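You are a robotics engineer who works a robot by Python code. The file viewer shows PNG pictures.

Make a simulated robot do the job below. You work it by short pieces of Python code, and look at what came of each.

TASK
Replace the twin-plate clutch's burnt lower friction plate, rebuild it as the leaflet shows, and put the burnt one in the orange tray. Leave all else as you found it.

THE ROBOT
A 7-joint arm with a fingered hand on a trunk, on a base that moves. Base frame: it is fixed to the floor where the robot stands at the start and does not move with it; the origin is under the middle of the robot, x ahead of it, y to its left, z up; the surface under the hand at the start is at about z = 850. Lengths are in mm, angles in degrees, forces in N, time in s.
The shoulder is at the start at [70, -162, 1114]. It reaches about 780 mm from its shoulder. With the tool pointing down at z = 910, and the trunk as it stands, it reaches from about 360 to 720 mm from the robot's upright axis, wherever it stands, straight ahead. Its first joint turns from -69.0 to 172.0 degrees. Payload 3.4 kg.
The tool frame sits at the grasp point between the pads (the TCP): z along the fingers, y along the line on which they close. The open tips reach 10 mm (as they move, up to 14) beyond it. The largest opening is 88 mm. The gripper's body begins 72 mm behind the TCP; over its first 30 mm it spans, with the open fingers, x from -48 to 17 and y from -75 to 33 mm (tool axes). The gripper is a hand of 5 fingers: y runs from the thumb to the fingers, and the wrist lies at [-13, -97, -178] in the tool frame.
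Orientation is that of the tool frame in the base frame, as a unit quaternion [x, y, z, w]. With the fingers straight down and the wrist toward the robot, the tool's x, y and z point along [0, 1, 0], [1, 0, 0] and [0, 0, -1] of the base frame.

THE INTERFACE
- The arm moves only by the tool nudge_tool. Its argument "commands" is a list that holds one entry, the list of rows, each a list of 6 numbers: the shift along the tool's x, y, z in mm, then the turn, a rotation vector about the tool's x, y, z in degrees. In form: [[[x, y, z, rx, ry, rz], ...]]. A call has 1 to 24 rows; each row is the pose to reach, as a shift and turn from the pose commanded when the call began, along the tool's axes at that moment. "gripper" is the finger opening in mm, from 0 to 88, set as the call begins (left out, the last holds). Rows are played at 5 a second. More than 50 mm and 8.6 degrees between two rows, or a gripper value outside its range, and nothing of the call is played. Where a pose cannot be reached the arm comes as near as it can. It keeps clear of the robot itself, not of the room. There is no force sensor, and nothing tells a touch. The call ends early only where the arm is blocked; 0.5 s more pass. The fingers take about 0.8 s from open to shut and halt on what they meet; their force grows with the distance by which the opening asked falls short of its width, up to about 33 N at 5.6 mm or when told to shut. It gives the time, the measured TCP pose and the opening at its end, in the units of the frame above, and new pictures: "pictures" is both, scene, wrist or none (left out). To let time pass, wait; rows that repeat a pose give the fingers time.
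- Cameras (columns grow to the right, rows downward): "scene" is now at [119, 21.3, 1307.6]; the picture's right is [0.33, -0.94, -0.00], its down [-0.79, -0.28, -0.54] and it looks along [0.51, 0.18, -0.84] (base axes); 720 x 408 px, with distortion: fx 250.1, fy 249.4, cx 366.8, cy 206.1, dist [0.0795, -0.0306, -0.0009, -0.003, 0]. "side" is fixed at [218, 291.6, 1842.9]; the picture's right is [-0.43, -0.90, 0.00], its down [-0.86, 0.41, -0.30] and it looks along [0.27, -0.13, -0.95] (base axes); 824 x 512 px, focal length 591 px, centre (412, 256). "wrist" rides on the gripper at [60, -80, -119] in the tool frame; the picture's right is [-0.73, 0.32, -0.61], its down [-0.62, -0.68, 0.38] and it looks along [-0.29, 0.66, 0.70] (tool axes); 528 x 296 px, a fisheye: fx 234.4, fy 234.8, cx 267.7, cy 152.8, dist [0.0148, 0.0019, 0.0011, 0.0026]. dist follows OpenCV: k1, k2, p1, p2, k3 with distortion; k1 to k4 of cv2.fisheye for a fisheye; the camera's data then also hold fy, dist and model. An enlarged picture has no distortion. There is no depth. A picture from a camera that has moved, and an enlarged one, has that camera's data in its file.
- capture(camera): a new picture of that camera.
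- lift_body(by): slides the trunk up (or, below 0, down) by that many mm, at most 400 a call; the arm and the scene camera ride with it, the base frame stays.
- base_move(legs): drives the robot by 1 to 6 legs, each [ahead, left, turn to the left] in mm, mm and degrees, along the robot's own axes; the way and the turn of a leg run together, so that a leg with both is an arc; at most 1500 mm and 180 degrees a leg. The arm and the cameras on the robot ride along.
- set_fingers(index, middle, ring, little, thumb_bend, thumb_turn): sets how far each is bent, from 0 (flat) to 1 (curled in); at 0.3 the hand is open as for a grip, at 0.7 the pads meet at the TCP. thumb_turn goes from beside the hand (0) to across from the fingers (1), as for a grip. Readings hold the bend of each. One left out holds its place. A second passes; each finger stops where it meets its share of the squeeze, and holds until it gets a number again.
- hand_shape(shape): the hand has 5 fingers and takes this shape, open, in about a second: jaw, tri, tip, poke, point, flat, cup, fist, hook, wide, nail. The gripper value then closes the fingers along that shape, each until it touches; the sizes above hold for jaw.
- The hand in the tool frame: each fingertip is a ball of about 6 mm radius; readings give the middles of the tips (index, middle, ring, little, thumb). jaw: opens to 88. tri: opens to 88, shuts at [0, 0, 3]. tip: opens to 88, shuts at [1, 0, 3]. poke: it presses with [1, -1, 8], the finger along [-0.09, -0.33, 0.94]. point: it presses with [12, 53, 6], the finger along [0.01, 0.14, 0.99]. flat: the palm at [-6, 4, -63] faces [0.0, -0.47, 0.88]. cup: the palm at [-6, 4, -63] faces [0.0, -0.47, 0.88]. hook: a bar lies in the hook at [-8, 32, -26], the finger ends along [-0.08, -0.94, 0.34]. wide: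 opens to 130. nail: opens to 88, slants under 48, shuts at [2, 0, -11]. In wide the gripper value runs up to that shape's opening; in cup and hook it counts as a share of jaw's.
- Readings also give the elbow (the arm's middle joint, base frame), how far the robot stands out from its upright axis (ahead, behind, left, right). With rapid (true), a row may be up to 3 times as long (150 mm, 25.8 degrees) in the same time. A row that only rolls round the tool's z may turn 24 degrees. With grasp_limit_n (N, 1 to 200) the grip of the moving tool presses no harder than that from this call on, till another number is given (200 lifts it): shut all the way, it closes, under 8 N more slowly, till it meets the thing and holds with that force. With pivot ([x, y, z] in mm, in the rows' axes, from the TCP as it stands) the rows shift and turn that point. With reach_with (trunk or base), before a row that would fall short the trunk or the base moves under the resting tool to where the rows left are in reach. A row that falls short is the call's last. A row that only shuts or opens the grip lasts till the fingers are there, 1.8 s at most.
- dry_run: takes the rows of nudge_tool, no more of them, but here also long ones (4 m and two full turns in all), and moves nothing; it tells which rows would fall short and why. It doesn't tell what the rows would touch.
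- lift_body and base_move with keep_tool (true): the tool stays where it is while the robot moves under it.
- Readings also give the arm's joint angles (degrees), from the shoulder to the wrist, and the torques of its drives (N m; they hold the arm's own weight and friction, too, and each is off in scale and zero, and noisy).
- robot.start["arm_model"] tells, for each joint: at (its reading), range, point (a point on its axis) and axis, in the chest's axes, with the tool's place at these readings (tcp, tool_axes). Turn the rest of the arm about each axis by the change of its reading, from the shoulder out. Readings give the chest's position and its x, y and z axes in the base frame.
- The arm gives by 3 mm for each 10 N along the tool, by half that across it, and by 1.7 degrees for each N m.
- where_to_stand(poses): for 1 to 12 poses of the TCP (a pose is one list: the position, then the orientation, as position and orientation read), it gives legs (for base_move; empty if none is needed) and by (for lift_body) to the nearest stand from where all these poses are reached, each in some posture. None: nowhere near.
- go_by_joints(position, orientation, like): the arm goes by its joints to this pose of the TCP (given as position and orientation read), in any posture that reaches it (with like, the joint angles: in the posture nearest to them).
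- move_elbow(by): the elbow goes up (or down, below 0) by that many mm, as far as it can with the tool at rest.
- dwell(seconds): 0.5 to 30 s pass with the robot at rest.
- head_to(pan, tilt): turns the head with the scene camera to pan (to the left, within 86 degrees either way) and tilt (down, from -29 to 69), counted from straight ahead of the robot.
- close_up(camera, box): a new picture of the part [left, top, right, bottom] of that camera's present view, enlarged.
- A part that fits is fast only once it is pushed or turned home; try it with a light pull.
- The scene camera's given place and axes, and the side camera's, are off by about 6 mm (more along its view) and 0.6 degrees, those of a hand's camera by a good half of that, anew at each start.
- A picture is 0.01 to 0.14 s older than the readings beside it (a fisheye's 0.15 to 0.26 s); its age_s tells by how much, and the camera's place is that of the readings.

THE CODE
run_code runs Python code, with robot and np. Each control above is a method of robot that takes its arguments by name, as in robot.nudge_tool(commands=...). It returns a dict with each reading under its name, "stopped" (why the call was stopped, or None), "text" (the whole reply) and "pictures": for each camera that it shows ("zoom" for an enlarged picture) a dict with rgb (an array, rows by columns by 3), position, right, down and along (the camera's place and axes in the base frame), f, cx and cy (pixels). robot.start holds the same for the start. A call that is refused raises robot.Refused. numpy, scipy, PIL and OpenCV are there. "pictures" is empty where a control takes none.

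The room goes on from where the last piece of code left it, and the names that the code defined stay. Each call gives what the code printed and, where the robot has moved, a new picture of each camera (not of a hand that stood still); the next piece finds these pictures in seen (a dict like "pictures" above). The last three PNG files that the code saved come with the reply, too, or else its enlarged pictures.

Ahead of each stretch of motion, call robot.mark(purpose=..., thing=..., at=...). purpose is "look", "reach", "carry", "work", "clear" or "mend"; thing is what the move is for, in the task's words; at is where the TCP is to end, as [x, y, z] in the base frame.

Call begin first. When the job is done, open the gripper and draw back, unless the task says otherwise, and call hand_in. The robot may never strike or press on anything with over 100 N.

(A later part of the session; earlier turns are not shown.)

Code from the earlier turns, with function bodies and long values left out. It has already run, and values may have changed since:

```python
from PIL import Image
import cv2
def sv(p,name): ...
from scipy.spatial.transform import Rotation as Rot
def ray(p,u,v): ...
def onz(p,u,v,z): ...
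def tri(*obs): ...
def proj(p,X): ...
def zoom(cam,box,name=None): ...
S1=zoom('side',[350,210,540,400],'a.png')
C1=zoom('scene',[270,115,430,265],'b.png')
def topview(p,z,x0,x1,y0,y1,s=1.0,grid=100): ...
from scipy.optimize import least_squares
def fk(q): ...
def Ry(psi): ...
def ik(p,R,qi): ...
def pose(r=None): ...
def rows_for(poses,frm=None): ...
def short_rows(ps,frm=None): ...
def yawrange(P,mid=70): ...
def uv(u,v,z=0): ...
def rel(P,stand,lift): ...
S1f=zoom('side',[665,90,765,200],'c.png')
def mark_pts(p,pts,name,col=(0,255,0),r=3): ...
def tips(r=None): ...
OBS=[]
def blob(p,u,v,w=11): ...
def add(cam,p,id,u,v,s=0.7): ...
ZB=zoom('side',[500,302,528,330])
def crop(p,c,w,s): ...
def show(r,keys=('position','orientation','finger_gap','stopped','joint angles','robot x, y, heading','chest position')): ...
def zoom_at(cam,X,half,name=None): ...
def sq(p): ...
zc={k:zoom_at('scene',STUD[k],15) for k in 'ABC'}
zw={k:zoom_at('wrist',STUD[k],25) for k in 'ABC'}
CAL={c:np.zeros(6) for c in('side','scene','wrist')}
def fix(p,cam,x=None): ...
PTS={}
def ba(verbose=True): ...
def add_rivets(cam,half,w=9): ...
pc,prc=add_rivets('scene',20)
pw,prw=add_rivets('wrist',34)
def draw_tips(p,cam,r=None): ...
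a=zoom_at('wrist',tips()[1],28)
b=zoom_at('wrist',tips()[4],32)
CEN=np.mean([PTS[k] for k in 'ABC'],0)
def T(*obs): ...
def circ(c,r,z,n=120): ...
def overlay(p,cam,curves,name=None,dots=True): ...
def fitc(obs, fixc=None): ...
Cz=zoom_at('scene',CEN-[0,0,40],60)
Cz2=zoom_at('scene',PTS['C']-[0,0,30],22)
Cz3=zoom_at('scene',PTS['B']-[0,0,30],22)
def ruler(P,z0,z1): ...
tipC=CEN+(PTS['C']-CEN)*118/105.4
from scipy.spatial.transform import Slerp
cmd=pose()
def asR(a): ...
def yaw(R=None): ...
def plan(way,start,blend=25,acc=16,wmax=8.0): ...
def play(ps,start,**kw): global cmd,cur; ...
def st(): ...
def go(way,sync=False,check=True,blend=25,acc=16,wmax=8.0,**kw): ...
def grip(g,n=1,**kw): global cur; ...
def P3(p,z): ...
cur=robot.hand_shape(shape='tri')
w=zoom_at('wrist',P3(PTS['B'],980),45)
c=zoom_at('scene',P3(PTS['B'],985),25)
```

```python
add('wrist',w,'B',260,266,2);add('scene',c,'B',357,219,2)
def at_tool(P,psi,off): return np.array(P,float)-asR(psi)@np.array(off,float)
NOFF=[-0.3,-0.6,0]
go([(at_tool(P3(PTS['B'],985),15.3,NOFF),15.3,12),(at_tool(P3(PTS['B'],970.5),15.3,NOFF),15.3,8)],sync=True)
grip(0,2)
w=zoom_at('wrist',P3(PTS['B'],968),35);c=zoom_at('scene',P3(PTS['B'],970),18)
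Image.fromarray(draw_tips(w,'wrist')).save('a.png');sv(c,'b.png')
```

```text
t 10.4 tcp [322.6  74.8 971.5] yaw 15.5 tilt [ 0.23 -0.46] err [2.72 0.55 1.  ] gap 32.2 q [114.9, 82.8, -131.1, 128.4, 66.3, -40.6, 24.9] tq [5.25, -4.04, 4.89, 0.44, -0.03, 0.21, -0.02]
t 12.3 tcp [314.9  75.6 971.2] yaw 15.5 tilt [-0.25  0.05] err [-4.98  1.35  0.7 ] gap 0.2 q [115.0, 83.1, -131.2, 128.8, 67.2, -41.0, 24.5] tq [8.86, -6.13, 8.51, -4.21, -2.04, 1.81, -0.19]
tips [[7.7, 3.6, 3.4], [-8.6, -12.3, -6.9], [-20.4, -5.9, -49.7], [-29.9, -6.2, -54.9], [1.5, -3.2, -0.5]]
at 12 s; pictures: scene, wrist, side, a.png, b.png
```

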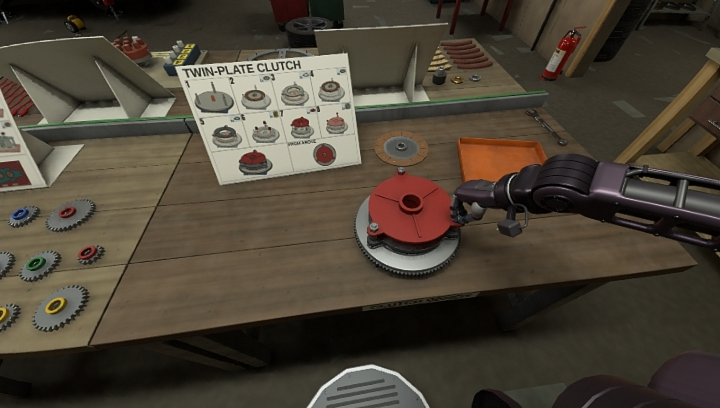

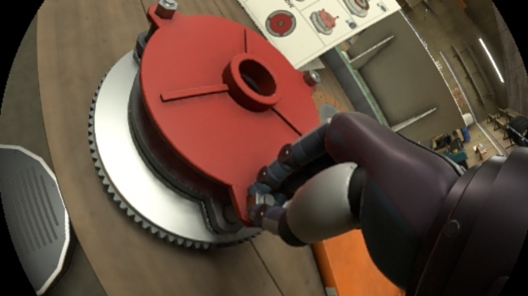

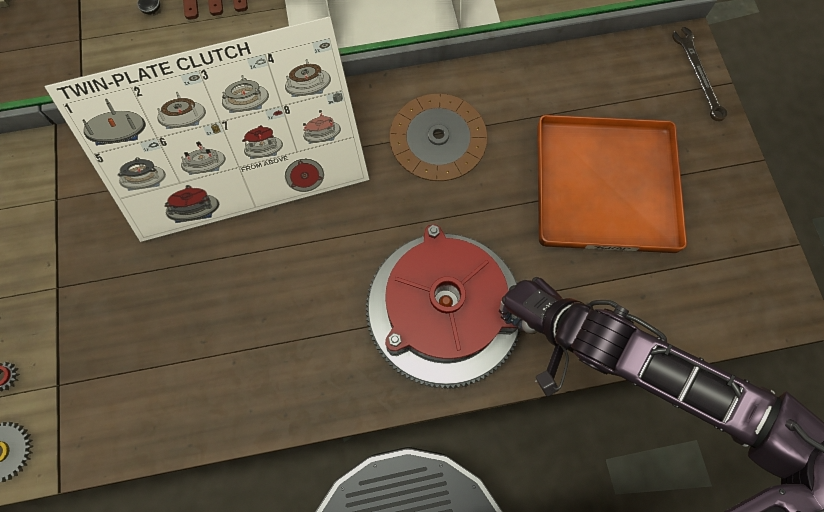

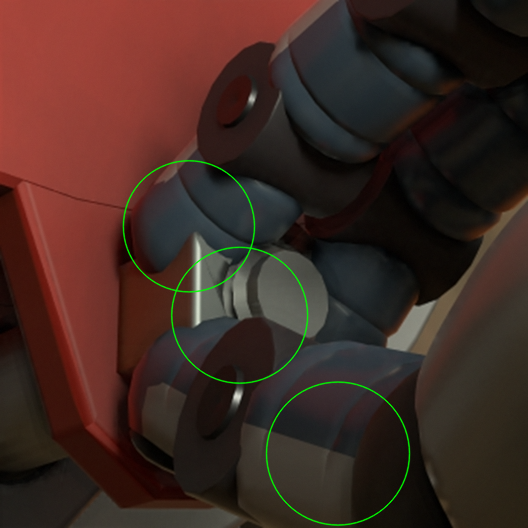

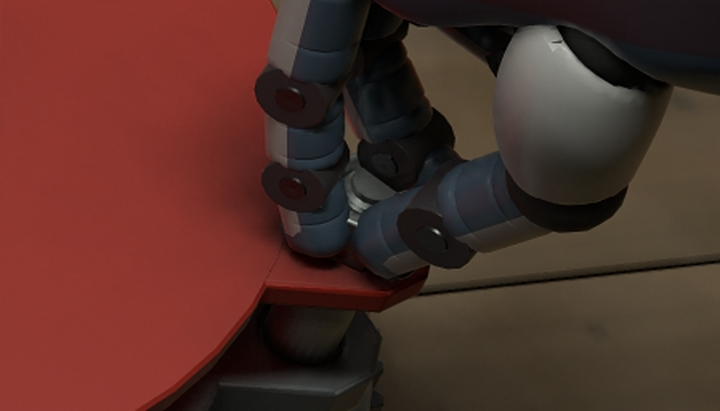

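```python
r=robot.capture(camera='wrist');print(r['text']);print(list(r.keys()))
robot.mark(purpose='mend',thing='near right cover nut',at=P3(PTS['B'],970.5).tolist())
grip(32,2,grasp_limit_n=8)
r=robot.capture(camera='wrist');print(r['text'])
w=zoom_at('wrist',P3(PTS['B'],968),35);c=zoom_at('scene',P3(PTS['B'],970),18)
Image.fromarray(draw_tips(w,'wrist')).save('a.png');sv(c,'b.png');print(w['position'],w['along'])
```

```text
taken
['stopped', 'text', 'taken', 'pictures']
t 14.1 tcp [321.6  74.7 971.2] yaw 15.5 tilt [ 0.27 -0.21] err [1.72 0.45 0.7 ] gap 33.4 q [114.9, 82.8, -131.1, 128.3, 66.6, -40.6, 24.8] tq [5.36, -3.91, 4.71, 0.1, 0.02, 0.28, 0.0]
tips [[6.7, 21.9, 4.8], [-6.1, 22.6, 3.3], [-20.9, -5.9, -46.7], [-30.9, -5.6, -52.4], [-0.4, -23.6, 2.6]]
taken
[ 229.1  111.3 1090.2] [ 0.71 -0.11 -0.69]
at 14 s; pictures: scene, wrist, side, a.png, b.png
```

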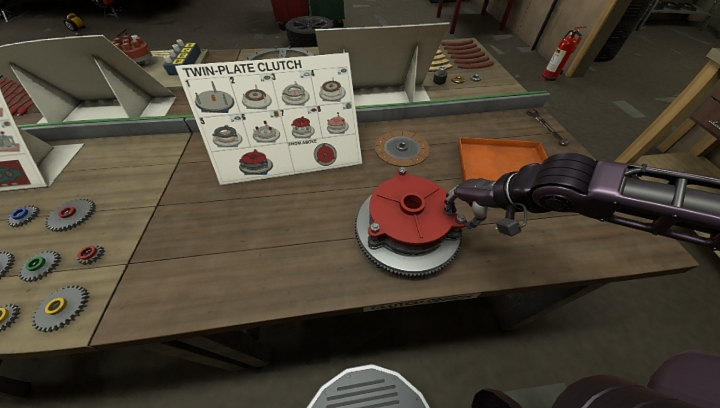

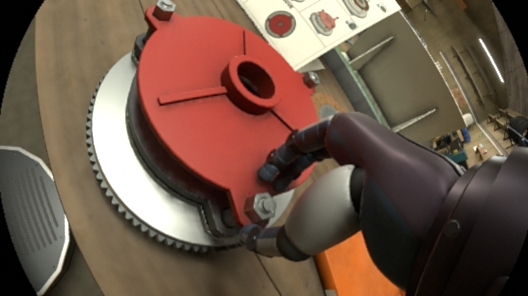

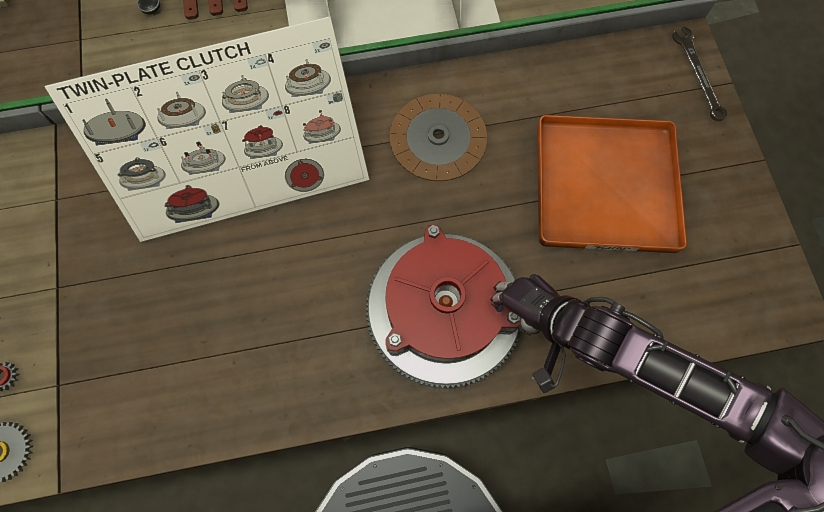

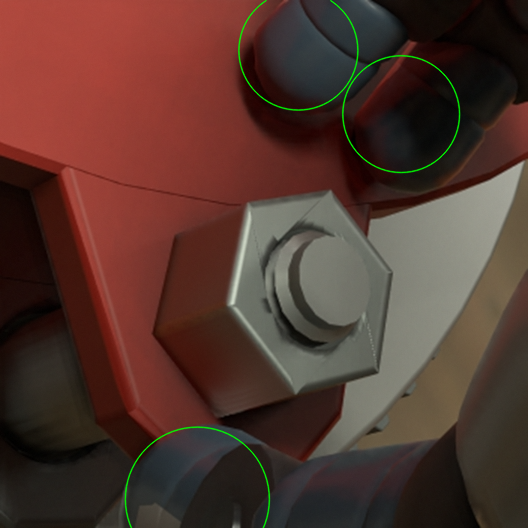

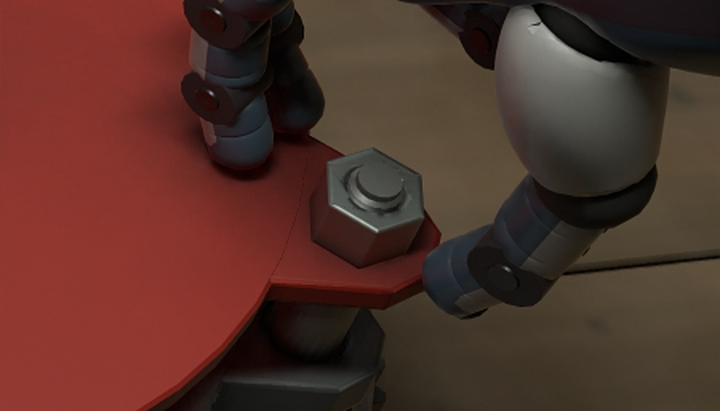

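```python
def hexfit(obs,guess):
    rays=[ray(fix(p,c),u,v) for c,p,L in obs for u,v in L]
    def res(x):
        out=[]
        for o,d in rays:
            q=(o+d*(x[2]-o[2])/d[2])[:2]-x[:2];a=np.degrees(np.arctan2(q[1],q[0]));k=np.round((a-x[3])/60)
            b=np.radians(x[3]+60*k);out+=list(q-x[4]*np.array([np.cos(b),np.sin(b)]))
        return out
    best=min([least_squares(res,[*guess,a,9.6]) for a in (0,20,40)],key=lambda s:s.cost)
    x=best.x;return dict(c=x[:3],flat=round((x[3]+30)%60,1),R=round(x[4],2),err=round(np.abs(best.fun).max(),2))
print(hexfit([('wrist',w,[(249,204),(331,190),(393,272),(379,373),(297,392),(230,305)]),('scene',c,[(374,148),(421,171),(424,214),(376,233),(328,208),(327,165)])],P3(PTS['B'],971)))
print(T(('wrist',w,333,279),('scene',c,380,180)),PTS['B'])
print(hexfit([('wrist',zw['B'],[(773-528,208),(838-528,209),(868-528,271),(835-528,335),(768-528,335),(736-528,272)]),('scene',zc['B'],[(154+a-411,b) for a,b in [(596,159),(660,179),(680,232),(636,263),(571,243),(552,191)]])],P3(PTS['B'],971)))
# wrist camera mount from start readings -> TCP pose from any wrist picture
def camM(p): return np.array([p['right'],p['down'],p['along']],float).T
_p,_R=pose(robot.start);_w=robot.start['pictures']['wrist']
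WM=_R.T@camM(_w);WP=_R.T@(np.array(_w['position'])-_p);print(WM,WP)
def settled(p=None):
    p=p or robot.capture(camera='wrist')['pictures']['wrist']
    R=Rot.from_matrix(camM(p)@WM.T).as_matrix();return np.array(p['position'])-R@WP,R
print(settled(w)[0],pose()[0])
print([ (settled(o[1])[0]) for o in OBS if o[0]=='wrist' and o[2]=='B'])
```

```text
{'c': array([321.37,  71.54, 968.84]), 'flat': np.float64(58.9), 'R': np.float64(9.97), 'err': np.float64(1.15)}
(array([321.01,  71.83, 972.36]), [0.44, 0.44]) [319.38  73.8  974.82]
{'c': array([319.95,  73.13, 970.24]), 'flat': np.float64(14.8), 'R': np.float64(9.86), 'err': np.float64(0.43)}
[[-0.73 -0.62 -0.29]
 [ 0.32 -0.68  0.66]
 [-0.61  0.38  0.7 ]] [  60.07  -80.03 -118.83]
[322.48  74.49 971.63] [321.6  74.7 971.2]
[array([ 310.9 ,   99.36, 1123.06]), array([319.92,  76.62, 995.52])]
at 14 s; pictures: none, as the robot has not moved
```

```python
w2=zoom_at('wrist',P3(PTS['B'],968),35);c2=zoom_at('scene',P3(PTS['B'],970),18)
print(settled(w2)[0],c['position'],c2['position'],c['along']-c2['along'])
za=zoom('side',[420,217,448,245]);zb=zoom('side',[500,302,528,330]);zcc=zoom('side',[381,326,409,354])
Image.fromarray(np.hstack([z['rgb'][:,156:668] for z in (za,zb,zcc)])).save('a.png')
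overlay(w2,'wrist',[circ(PTS['B'],3.9,974.8,30)],'b.png');overlay(c2,'scene',[circ(PTS['B'],3.9,974.8,30)],'c.png')
```

```text
[322.48  74.49 971.63] [ 105.9  371.8 1411.6] [ 105.9  371.8 1411.6] [0. 0. 0.]
at 14 s; pictures: a.png, b.png, c.png
```

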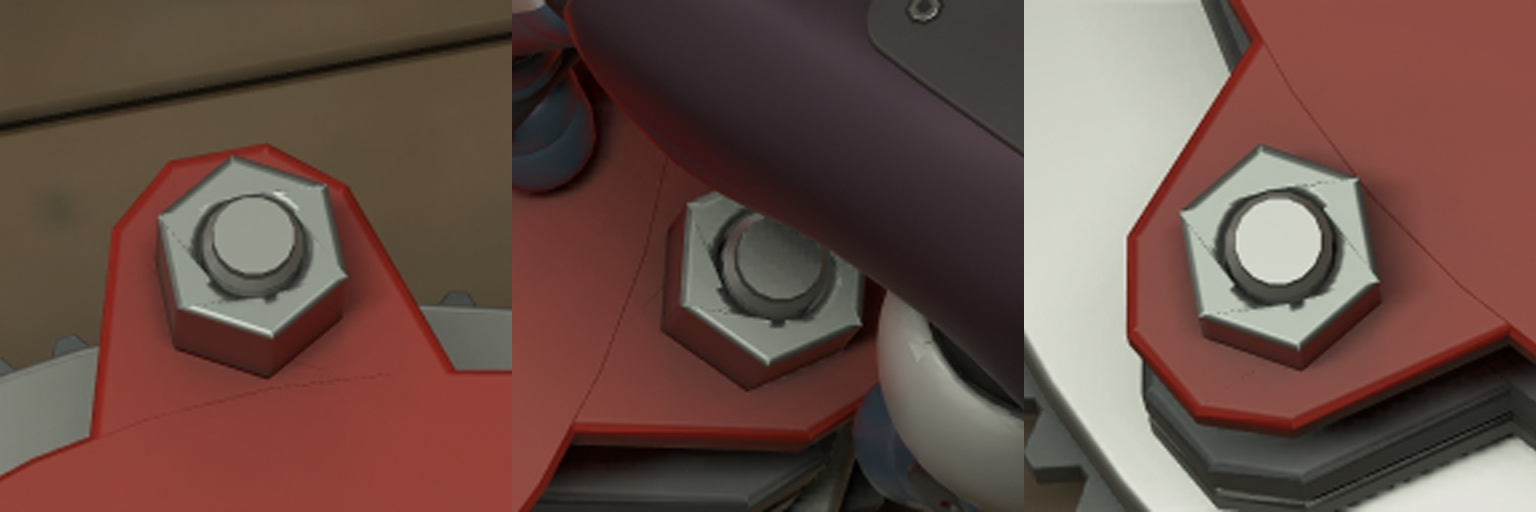

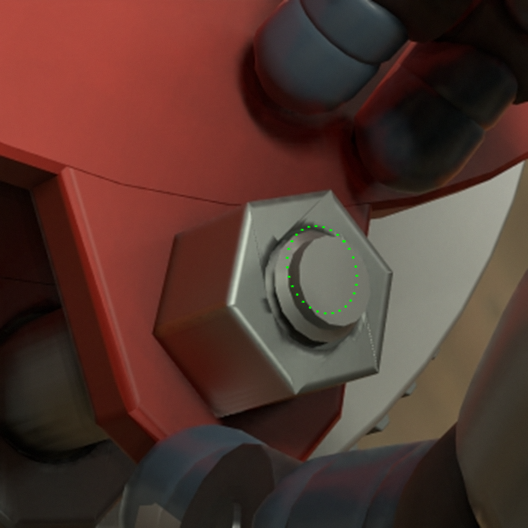

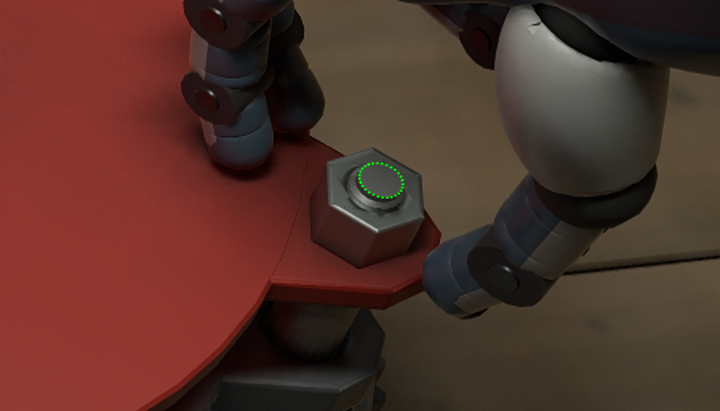

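```python
def st():
    p,R=settled();print('t',cur['time'],'tcp',p,'yaw %.1f'%yaw(R),'tilt',np.degrees(R[:2,2]),'err',p-cmd[0],'(end',pose()[0]-cmd[0],') gap',cur['finger_gap'],'q',cur['joint angles'],'tq',cur['joint torques'])
def tips(r=None):
    p,R=pose(r) if r else settled()
    return p+np.array((r or cur)['fingertips'])@R.T
cmd=settled()
robot.mark(purpose='reach',thing='near right cover nut',at=P3(PTS['B'],971).tolist())
go([(at_tool(P3(PTS['B'],971),-1,NOFF),-1,8)])
grip(0,3,grasp_limit_n=8)
w=zoom_at('wrist',P3(PTS['B'],968),35);c=zoom_at('scene',P3(PTS['B'],970),18)
Image.fromarray(draw_tips(w,'wrist')).save('a.png');sv(c,'b.png')
```

```text
t 15.6 tcp [321.17  74.96 972.33] yaw -1.1 tilt [0.08 0.05] err [1.19 0.87 1.33] (end [-0.58  0.31  0.5 ] ) gap 33.4 q [111.4, 82.0, -127.6, 133.9, 50.7, -50.1, 53.4] tq [4.52, -3.24, 3.85, -0.1, -0.02, -0.03, -0.1]
t 17.6 tcp [318.82  75.61 972.09] yaw -1.1 tilt [-0.04  0.02] err [-1.17  1.52  1.09] (end [-1.08  2.31  0.6 ] ) gap 1.1 q [111.5, 82.0, -127.6, 133.9, 51.0, -50.4, 53.3] tq [4.35, -4.19, 3.64, -1.39, -0.41, -0.19, -0.07]
tips [[8.2, 5.0, 3.3], [-8.7, 9.4, 3.4], [-20.9, -5.9, -46.7], [-31.4, -6.2, -53.4], [-1.0, -8.6, 3.4]]
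at 18 s; pictures: scene, wrist, side, a.png, b.png
```

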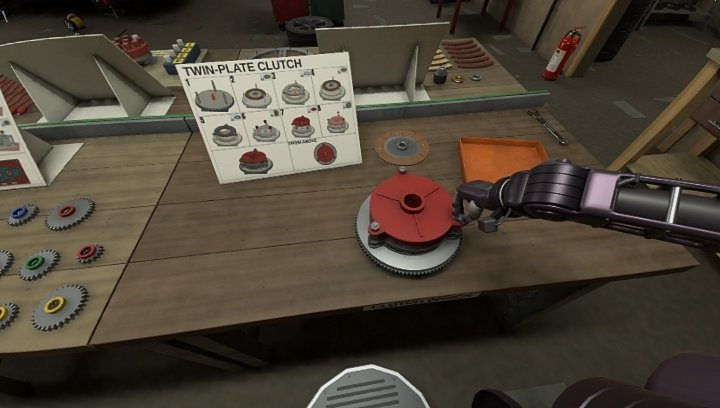

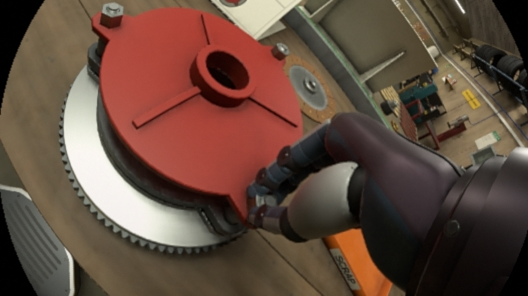

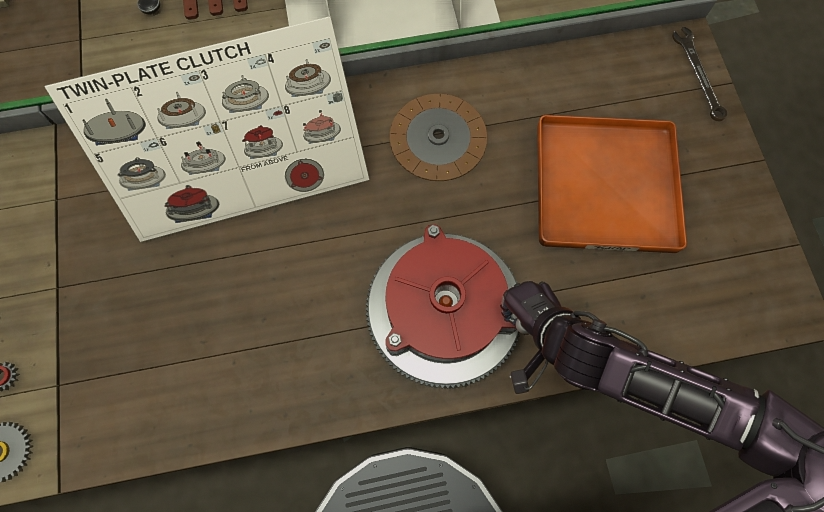

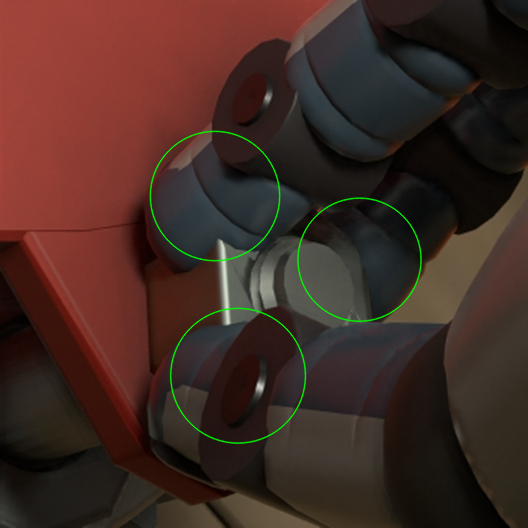

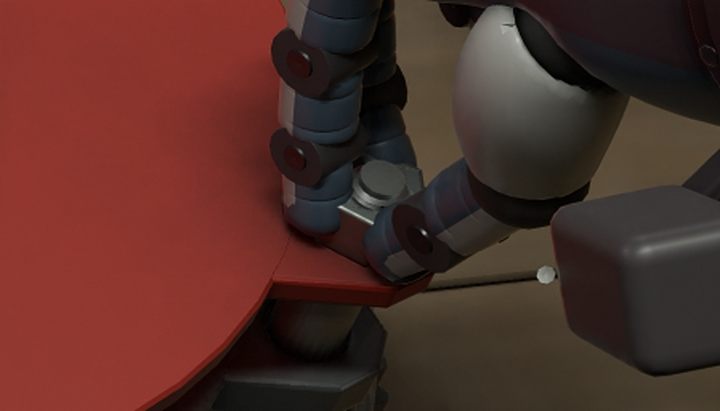

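```python
robot.mark(purpose='work',thing='near right cover nut',at=P3(PTS['B'],975).tolist())
go([(cmd[0]+[0,0,4],cmd[1],2)]);print(cur['fingertips'])
w=zoom_at('wrist',P3(PTS['B'],968),35);c=zoom_at('scene',P3(PTS['B'],970),18)
sv(w,'a.png');sv(c,'b.png')
```

```text
t 18.7 tcp [318.41  76.04 971.57] yaw -1.0 tilt [-0.36  0.01] err [-1.57  1.95 -3.43] (end [-1.28  2.21 -3.5 ] ) gap 0.0 q [111.6, 82.0, -127.4, 134.0, 51.5, -50.6, 53.1] tq [7.55, -4.24, 7.22, -1.02, -0.85, 0.63, -0.03]
[[8.2, 5.0, 3.3], [-7.8, 6.5, 2.3], [-21.4, -4.9, -53.6], [-30.3, -5.3, -59.1], [-1.5, -8.3, 2.8]]
at 19 s; pictures: scene, wrist, side, a.png, b.png
```

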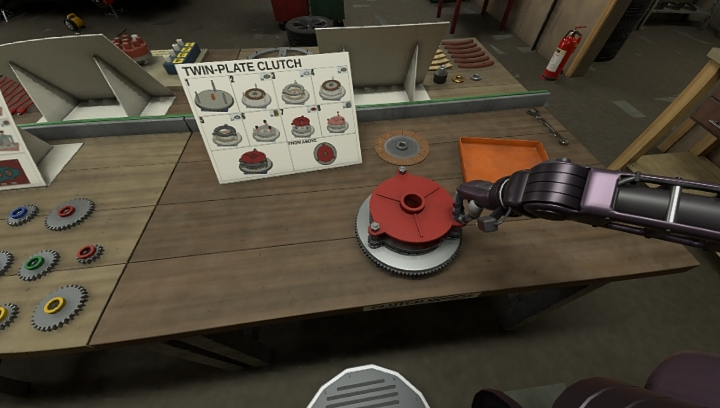

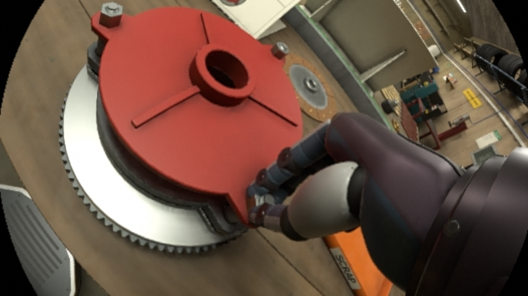

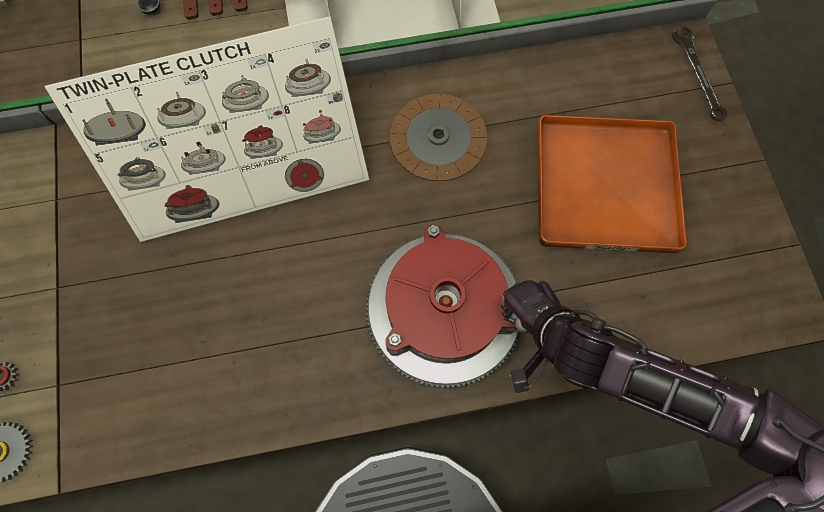

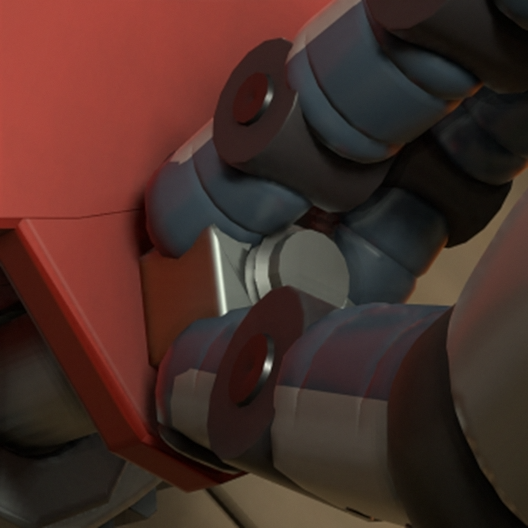

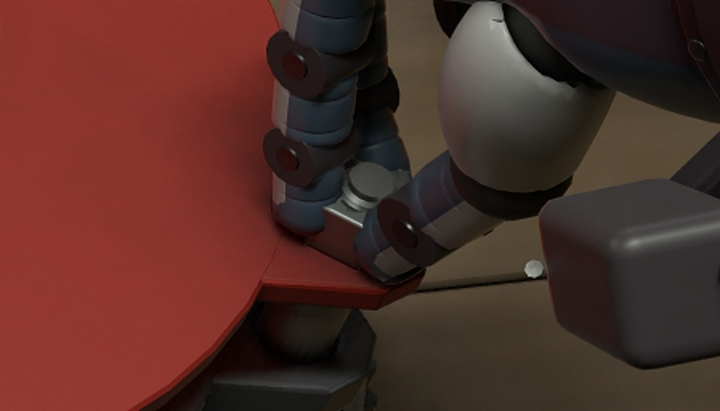

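```python
go([(at_tool(P3(PTS['B'],971),-1,NOFF),-1,3)],gripper=13);print(cur['fingertips'])
w0=zoom_at('wrist',P3(PTS['B'],968),35)
go([(at_tool(P3(PTS['B'],971.3),59,NOFF),59),(at_tool(P3(PTS['B'],971.6),119,NOFF),119)],blend=0);print(cur['fingertips'])
w=zoom_at('wrist',P3(PTS['B'],968),35);c=zoom_at('scene',P3(PTS['B'],970),18)
Image.fromarray(np.hstack([w0['rgb'],w['rgb']])).save('a.png');sv(c,'b.png')
```

```text
t 19.6 tcp [320.51  76.03 970.9 ] yaw -1.0 tilt [-0.01 -0.04] err [ 0.52  1.94 -0.1 ] (end [0.52 3.21 0.4 ] ) gap 15.2 q [111.2, 81.9, -127.4, 133.9, 50.6, -50.2, 53.5] tq [4.7, -3.88, 4.3, -0.15, 0.02, -0.03, -0.1]
[[7.6, 14.2, 2.8], [-8.2, 13.8, 3.4], [-20.7, -6.4, -50.2], [-30.9, -7.8, -55.2], [-0.7, -15.4, 1.7]]
t 23.8 tcp [318.25  75.16 970.74] yaw 119.1 tilt [-0.16  0.06] err [-0.57  0.98 -0.86] (end [-1.42 -0.28 -1.3 ] ) gap 12.7 q [104.0, 57.9, -122.8, 91.3, 133.8, -81.0, -112.6] tq [9.62, -2.09, 4.9, -0.99, 0.39, -0.2, 0.04]
[[7.5, 11.4, 3.0], [-7.0, 13.9, 2.6], [-20.9, -4.6, -48.2], [-30.3, -6.6, -52.8], [-0.6, -13.1, 2.4]]
at 24 s; pictures: scene, wrist, side, a.png, b.png
```

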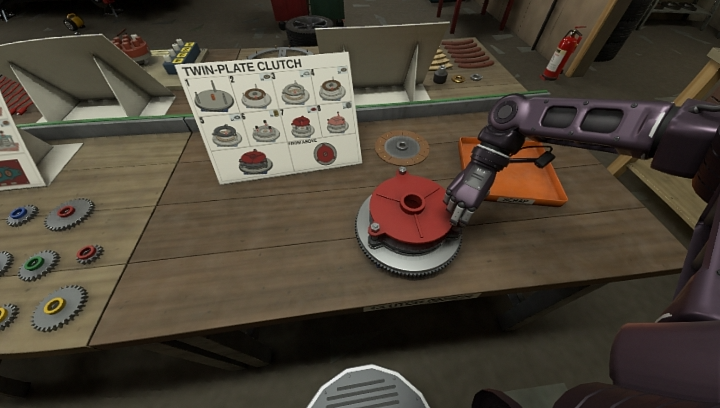

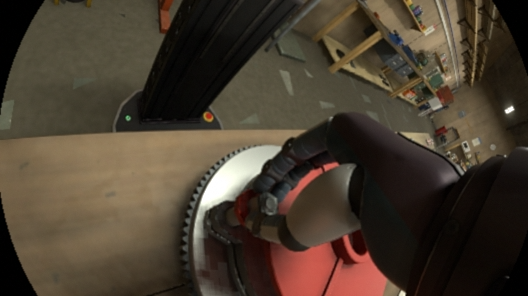

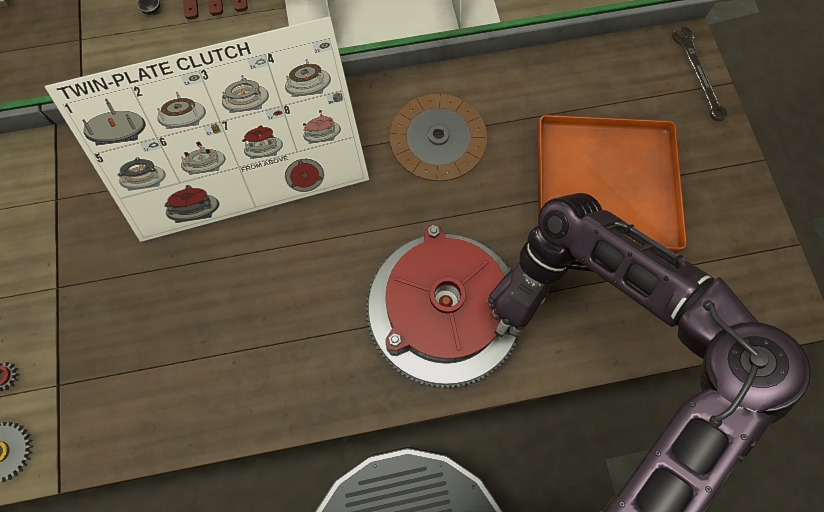

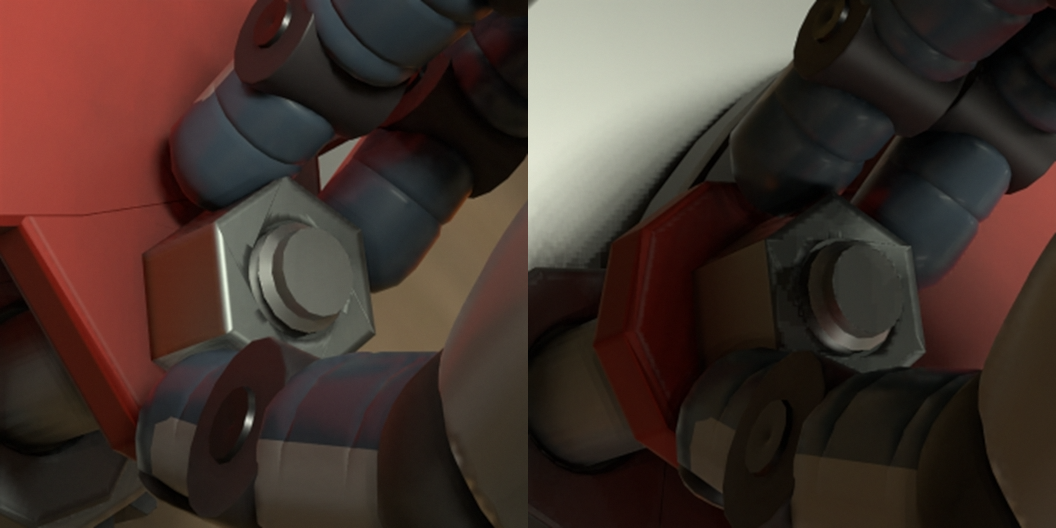

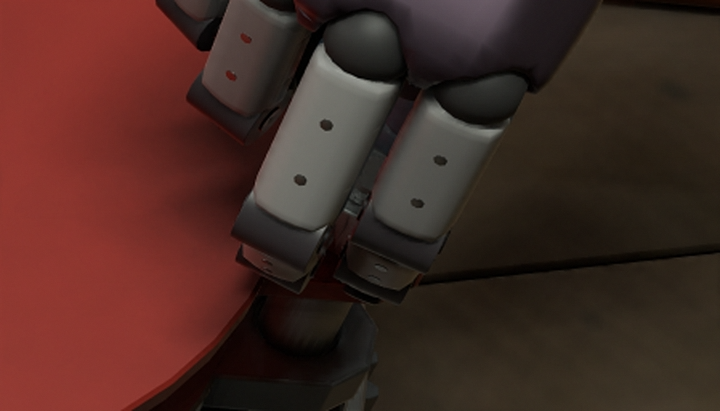

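```python
wa=w
go([(cmd[0]+[0,0,4],cmd[1],2)]);print(cur['fingertips'])
w=zoom_at('wrist',P3(PTS['B'],968),35)
g=lambda im:(255*(im/255.)**0.6).astype(np.uint8)
Image.fromarray(g(np.hstack([wa['rgb'],w['rgb']]))).save('a.png')
```

```text
t 25.4 tcp [318.81  74.72 975.08] yaw 118.9 tilt [-0.22 -0.08] err [-0.01  0.54 -0.52] (end [-1.32  0.22 -2.2 ] ) gap 10.4 q [104.4, 58.1, -122.5, 91.6, 133.7, -81.3, -112.0] tq [10.52, -2.14, 5.15, -0.27, 0.59, -0.35, 0.06]
[[7.0, 11.9, 3.4], [-6.7, 12.0, 2.8], [-20.9, -4.6, -48.2], [-30.3, -6.6, -52.8], [-0.6, -13.1, 2.4]]
at 25 s; pictures: scene, wrist, side, a.png
```

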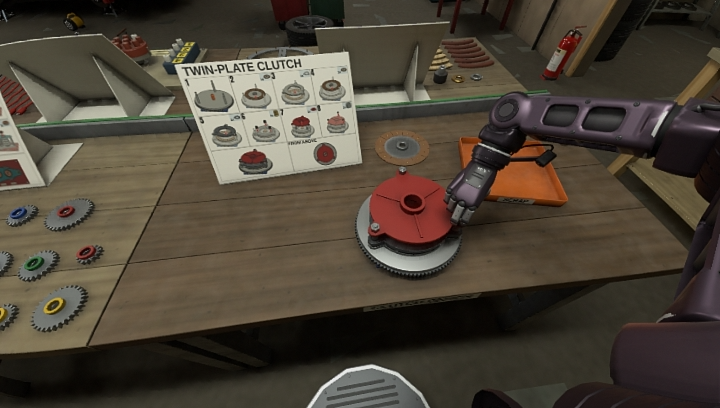

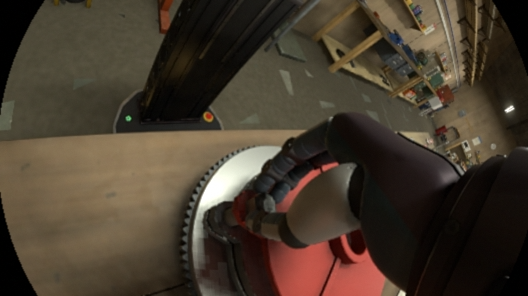

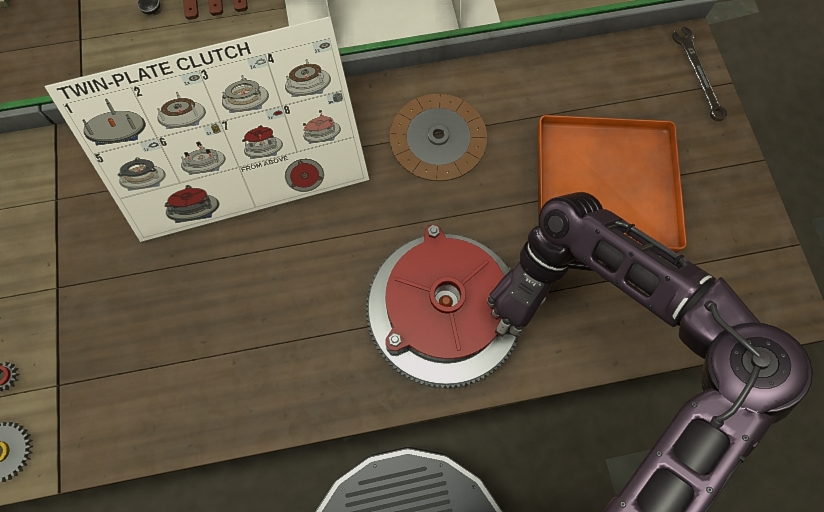

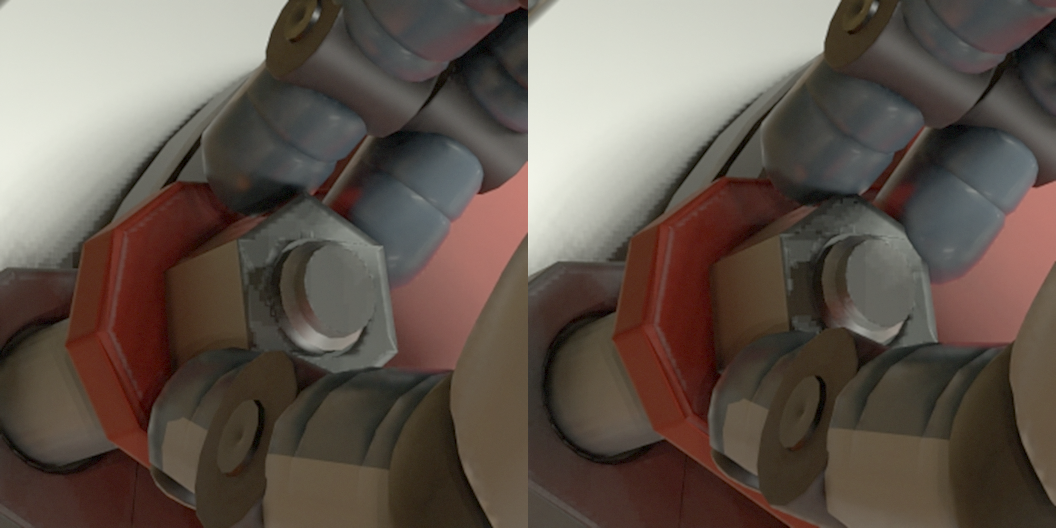

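```python
def nutz(p,cam,stud,L,ztop=974.8):
    q=fix(p,cam);c=onz(q,*stud,ztop)[:2];rays=[ray(q,u,v) for u,v in L]
    def res(x):
        out=[]
        for o,d in rays:
            q=(o+d*(x[0]-o[2])/d[2])[:2]-c;a=np.degrees(np.arctan2(q[1],q[0]));k=np.round((a-x[1])/60)
            b=np.radians(x[1]+60*k);out+=list(q-x[2]*np.array([np.cos(b),np.sin(b)]))
        return out
    s=min([least_squares(res,[971,a,9.6]) for a in (0,20,40)],key=lambda s:s.cost)
    return dict(c=c,z=round(s.x[0],2),flat=round((s.x[1]+30)%60,1),R=round(s.x[2],2),err=round(np.abs(s.fun).max(),2))
print(nutz(w2,'wrist',(333,279),[(249,204),(331,190),(393,272),(379,373),(297,392),(230,305)]))
print(nutz(w0,'wrist',(321,272),[(218,222),(287,177),(362,232),(375,330),(232,321)]))
print(nutz(wa,'wrist',(340,288),[(237,239),(311,191),(384,246),(398,358)]))
z=zoom_at('wrist',P3(PTS['B'],970),22)
Image.fromarray(cv2.resize(g(z['rgb']),None,fx=1.8,fy=1.8,interpolation=cv2.INTER_CUBIC)).save('a.png')
Image.fromarray(cv2.resize(np.hstack([g(w0['rgb'])[140:420,120:420],g(wa['rgb'])[150:430,140:440]]),None,fx=2.5,fy=2.5,interpolation=cv2.INTER_CUBIC)).save('b.png')
```

```text
{'c': array([319.6,  72.4]), 'z': np.float64(971.98), 'flat': np.float64(57.7), 'R': np.float64(9.75), 'err': np.float64(0.24)}
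{'c': array([319.09,  74.04]), 'z': np.float64(971.73), 'flat': np.float64(0.6), 'R': np.float64(9.43), 'err': np.float64(0.77)}
{'c': array([321.46,  74.73]), 'z': np.float64(971.7), 'flat': np.float64(59.5), 'R': np.float64(9.89), 'err': np.float64(0.28)}
at 25 s; pictures: a.png, b.png
```

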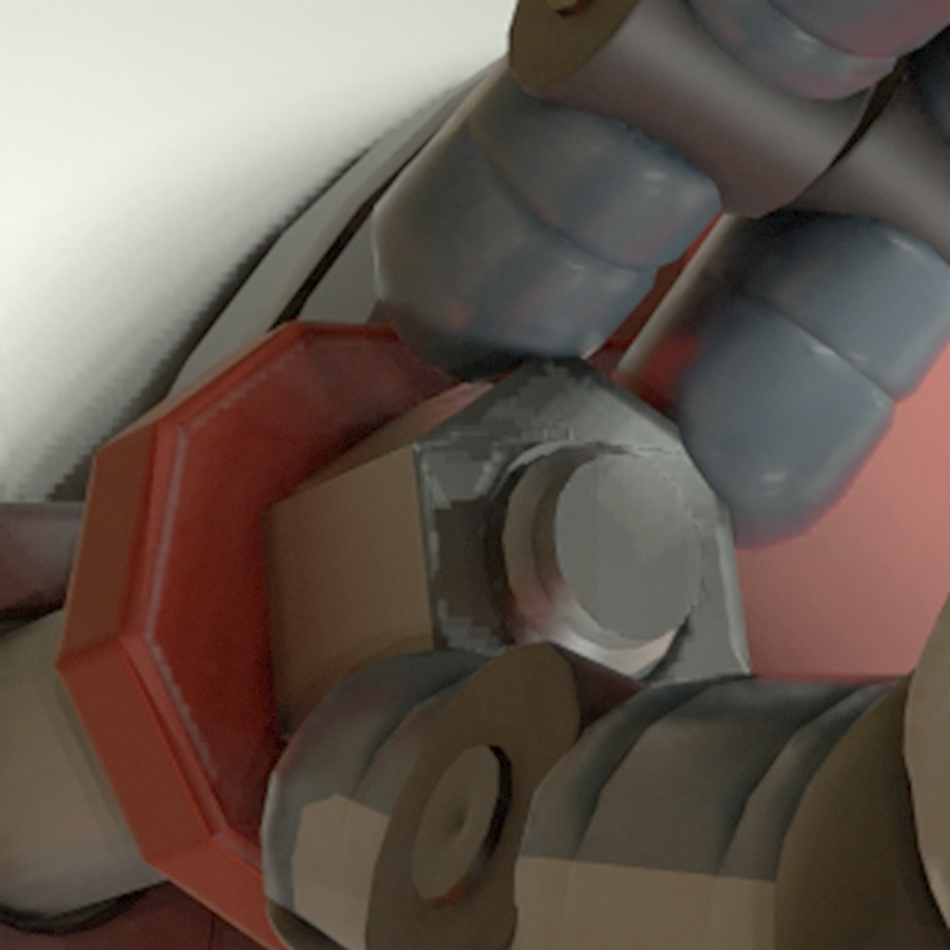

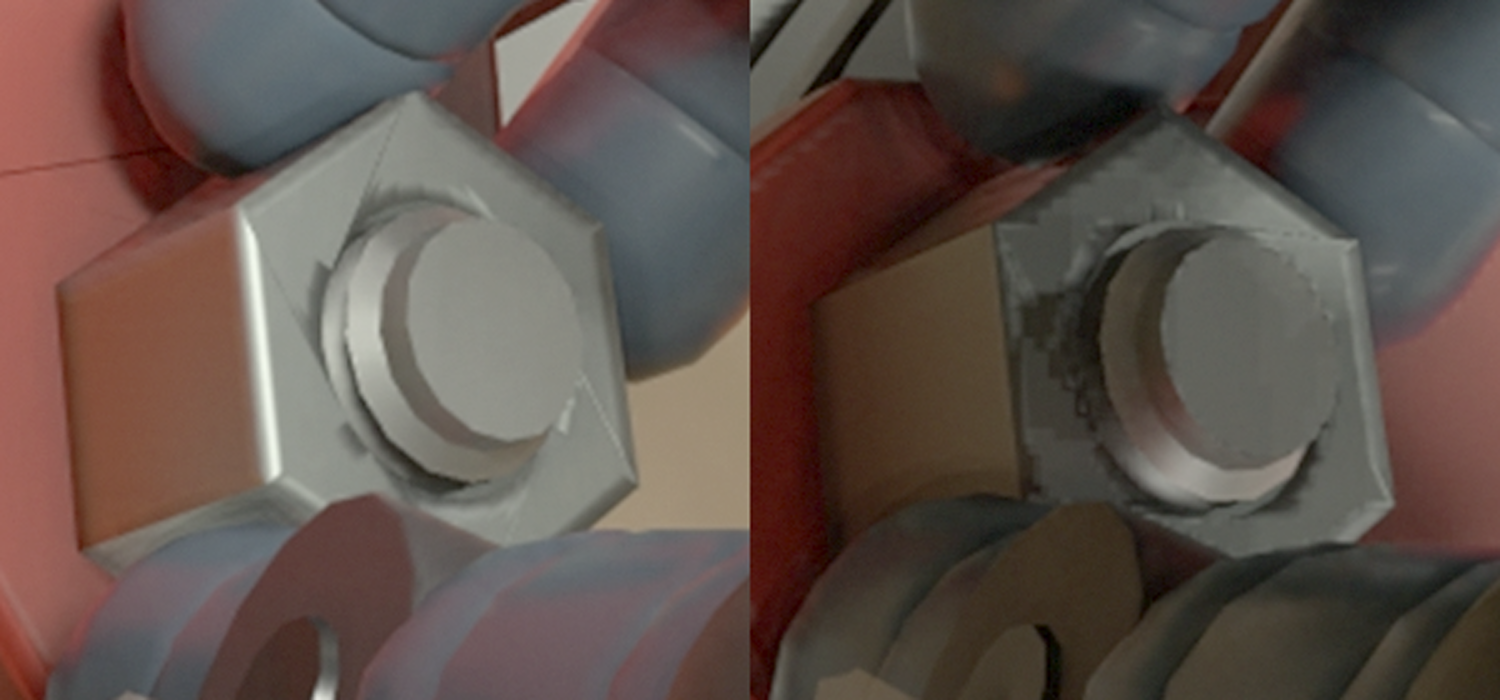

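```python
add('wrist',w2,'B',333,279,6);add('wrist',wa,'B',340,288,6);add('wrist',z,'B',629/1.8,549/1.8,5)
ba(False);print(CAL,PTS['B'],PTS['A'],PTS['C'])
def roll(to,dz=0,step=18,hold=0,**kw):
    # pure roll about the vertical through the TCP
    d=to-yaw(cmd[1]);d=(d+180)%360-180 if abs(d)>260 else d
    n=max(2,int(np.ceil(abs(d)/step))+1);y0=yaw(cmd[1])
    w=np.r_[0.5,np.ones(n-2),0.5];s=np.r_[np.zeros(hold),np.cumsum(w)/w.sum()]
    ps=[(cmd[0]+[0,0,dz*a],Ry(y0+d*a)) for a in s]
    sh,t=short_rows(ps,cmd)
    if sh: print('DRY',t);raise RuntimeError('unreachable')
    play(ps,cmd,**kw);st()
robot.mark(purpose='mend',thing='near right cover nut',at=P3(PTS['B'],970.5).tolist())
try:
    roll(-1,dz=970.5-cmd[0][2],hold=1,gripper=30)
except robot.Refused as e: print(e)
w=zoom_at('wrist',P3(PTS['B'],968),35);Image.fromarray(draw_tips(w,'wrist')).save('a.png')
```

```text
{'side': array([-1.05, -1.17, -1.55,  0.11, -0.07,  0.11]), 'scene': array([ 0.58, -0.02,  7.15, -0.04, -0.03,  0.31]), 'wrist': array([-1.07, -5.6 , -0.2 , -0.28,  0.1 ,  0.51])} [320.18  75.08 976.71] [495.85 122.98 976.72] [366.41 251.13 976.73]
t 28.4 tcp [318.04  74.87 971.29] yaw -1.2 tilt [0.22 0.17] err [-0.78  0.69  0.79] (end [-0.82  0.62 -0.3 ] ) gap 30.1 q [106.9, 83.2, -122.4, 134.6, 50.9, -51.1, 52.7] tq [4.96, -3.25, 4.86, -0.21, -0.19, 0.16, -0.03]
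at 28 s; pictures: scene, wrist, side, a.png
```

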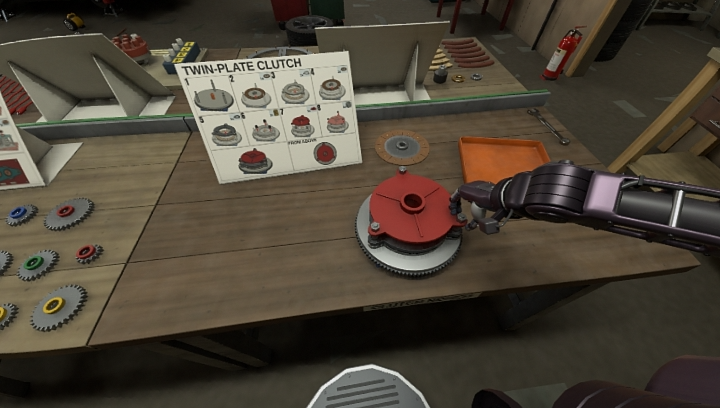

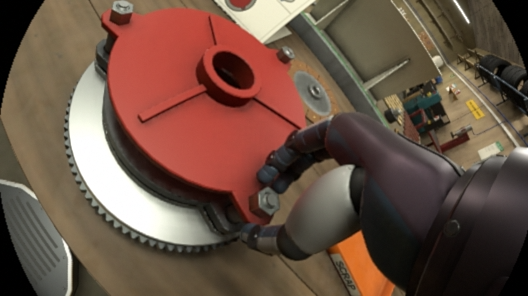

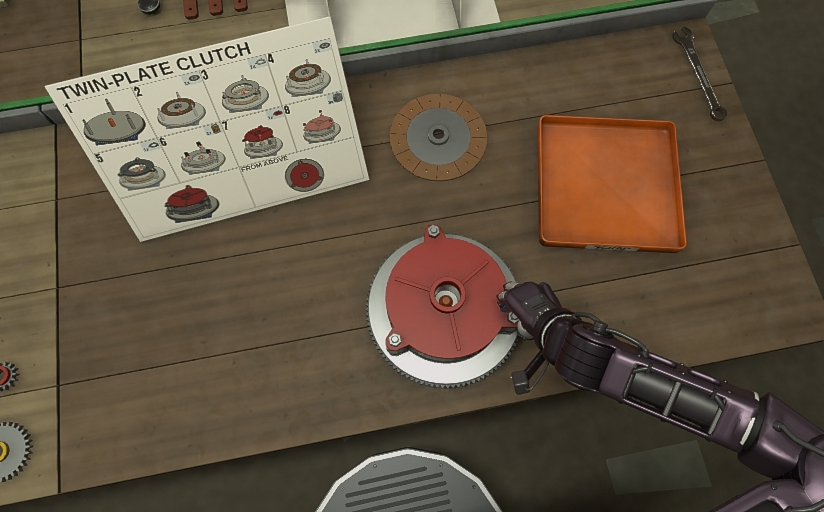

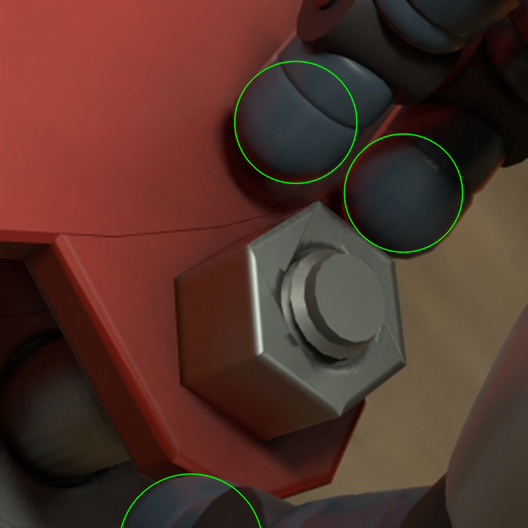

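```python
ZT=PTS['B'][2]
def topface(p,cam,stud=None,z=None,half=13,s=22,c=None):
    q=fix(p,cam);c=onz(q,*stud,ZT) if c is None else c
    return topview(q,z or ZT-3.1,c[0]-half,c[0]+half,c[1]-half,c[1]+half,s,0)
def enh(im):
    l=cv2.cvtColor(im,cv2.COLOR_RGB2GRAY).astype(np.float32);l=cv2.GaussianBlur(l,(0,0),1.5)
    h=(l-cv2.GaussianBlur(l,(0,0),9))*7+l*0.6+60;return np.clip(h,0,255).astype(np.uint8)
zb2=zoom('side',[500,302,528,330])
Image.fromarray(np.hstack([enh(topface(w0,'wrist',(321,272))),enh(topface(w,'wrist',(348,296))),enh(topface(wa,'wrist',(340,288)))])).save('a.png')
print(nutz(w,'wrist',(348,296),[(249,244),(318,202),(393,255),(405,363),(340,415),(262,351)],ZT))
```

```text
{'c': array([319.83,  73.86]), 'z': np.float64(973.94), 'flat': np.float64(59.4), 'R': np.float64(9.65), 'err': np.float64(0.33)}
at 28 s; pictures: a.png
```

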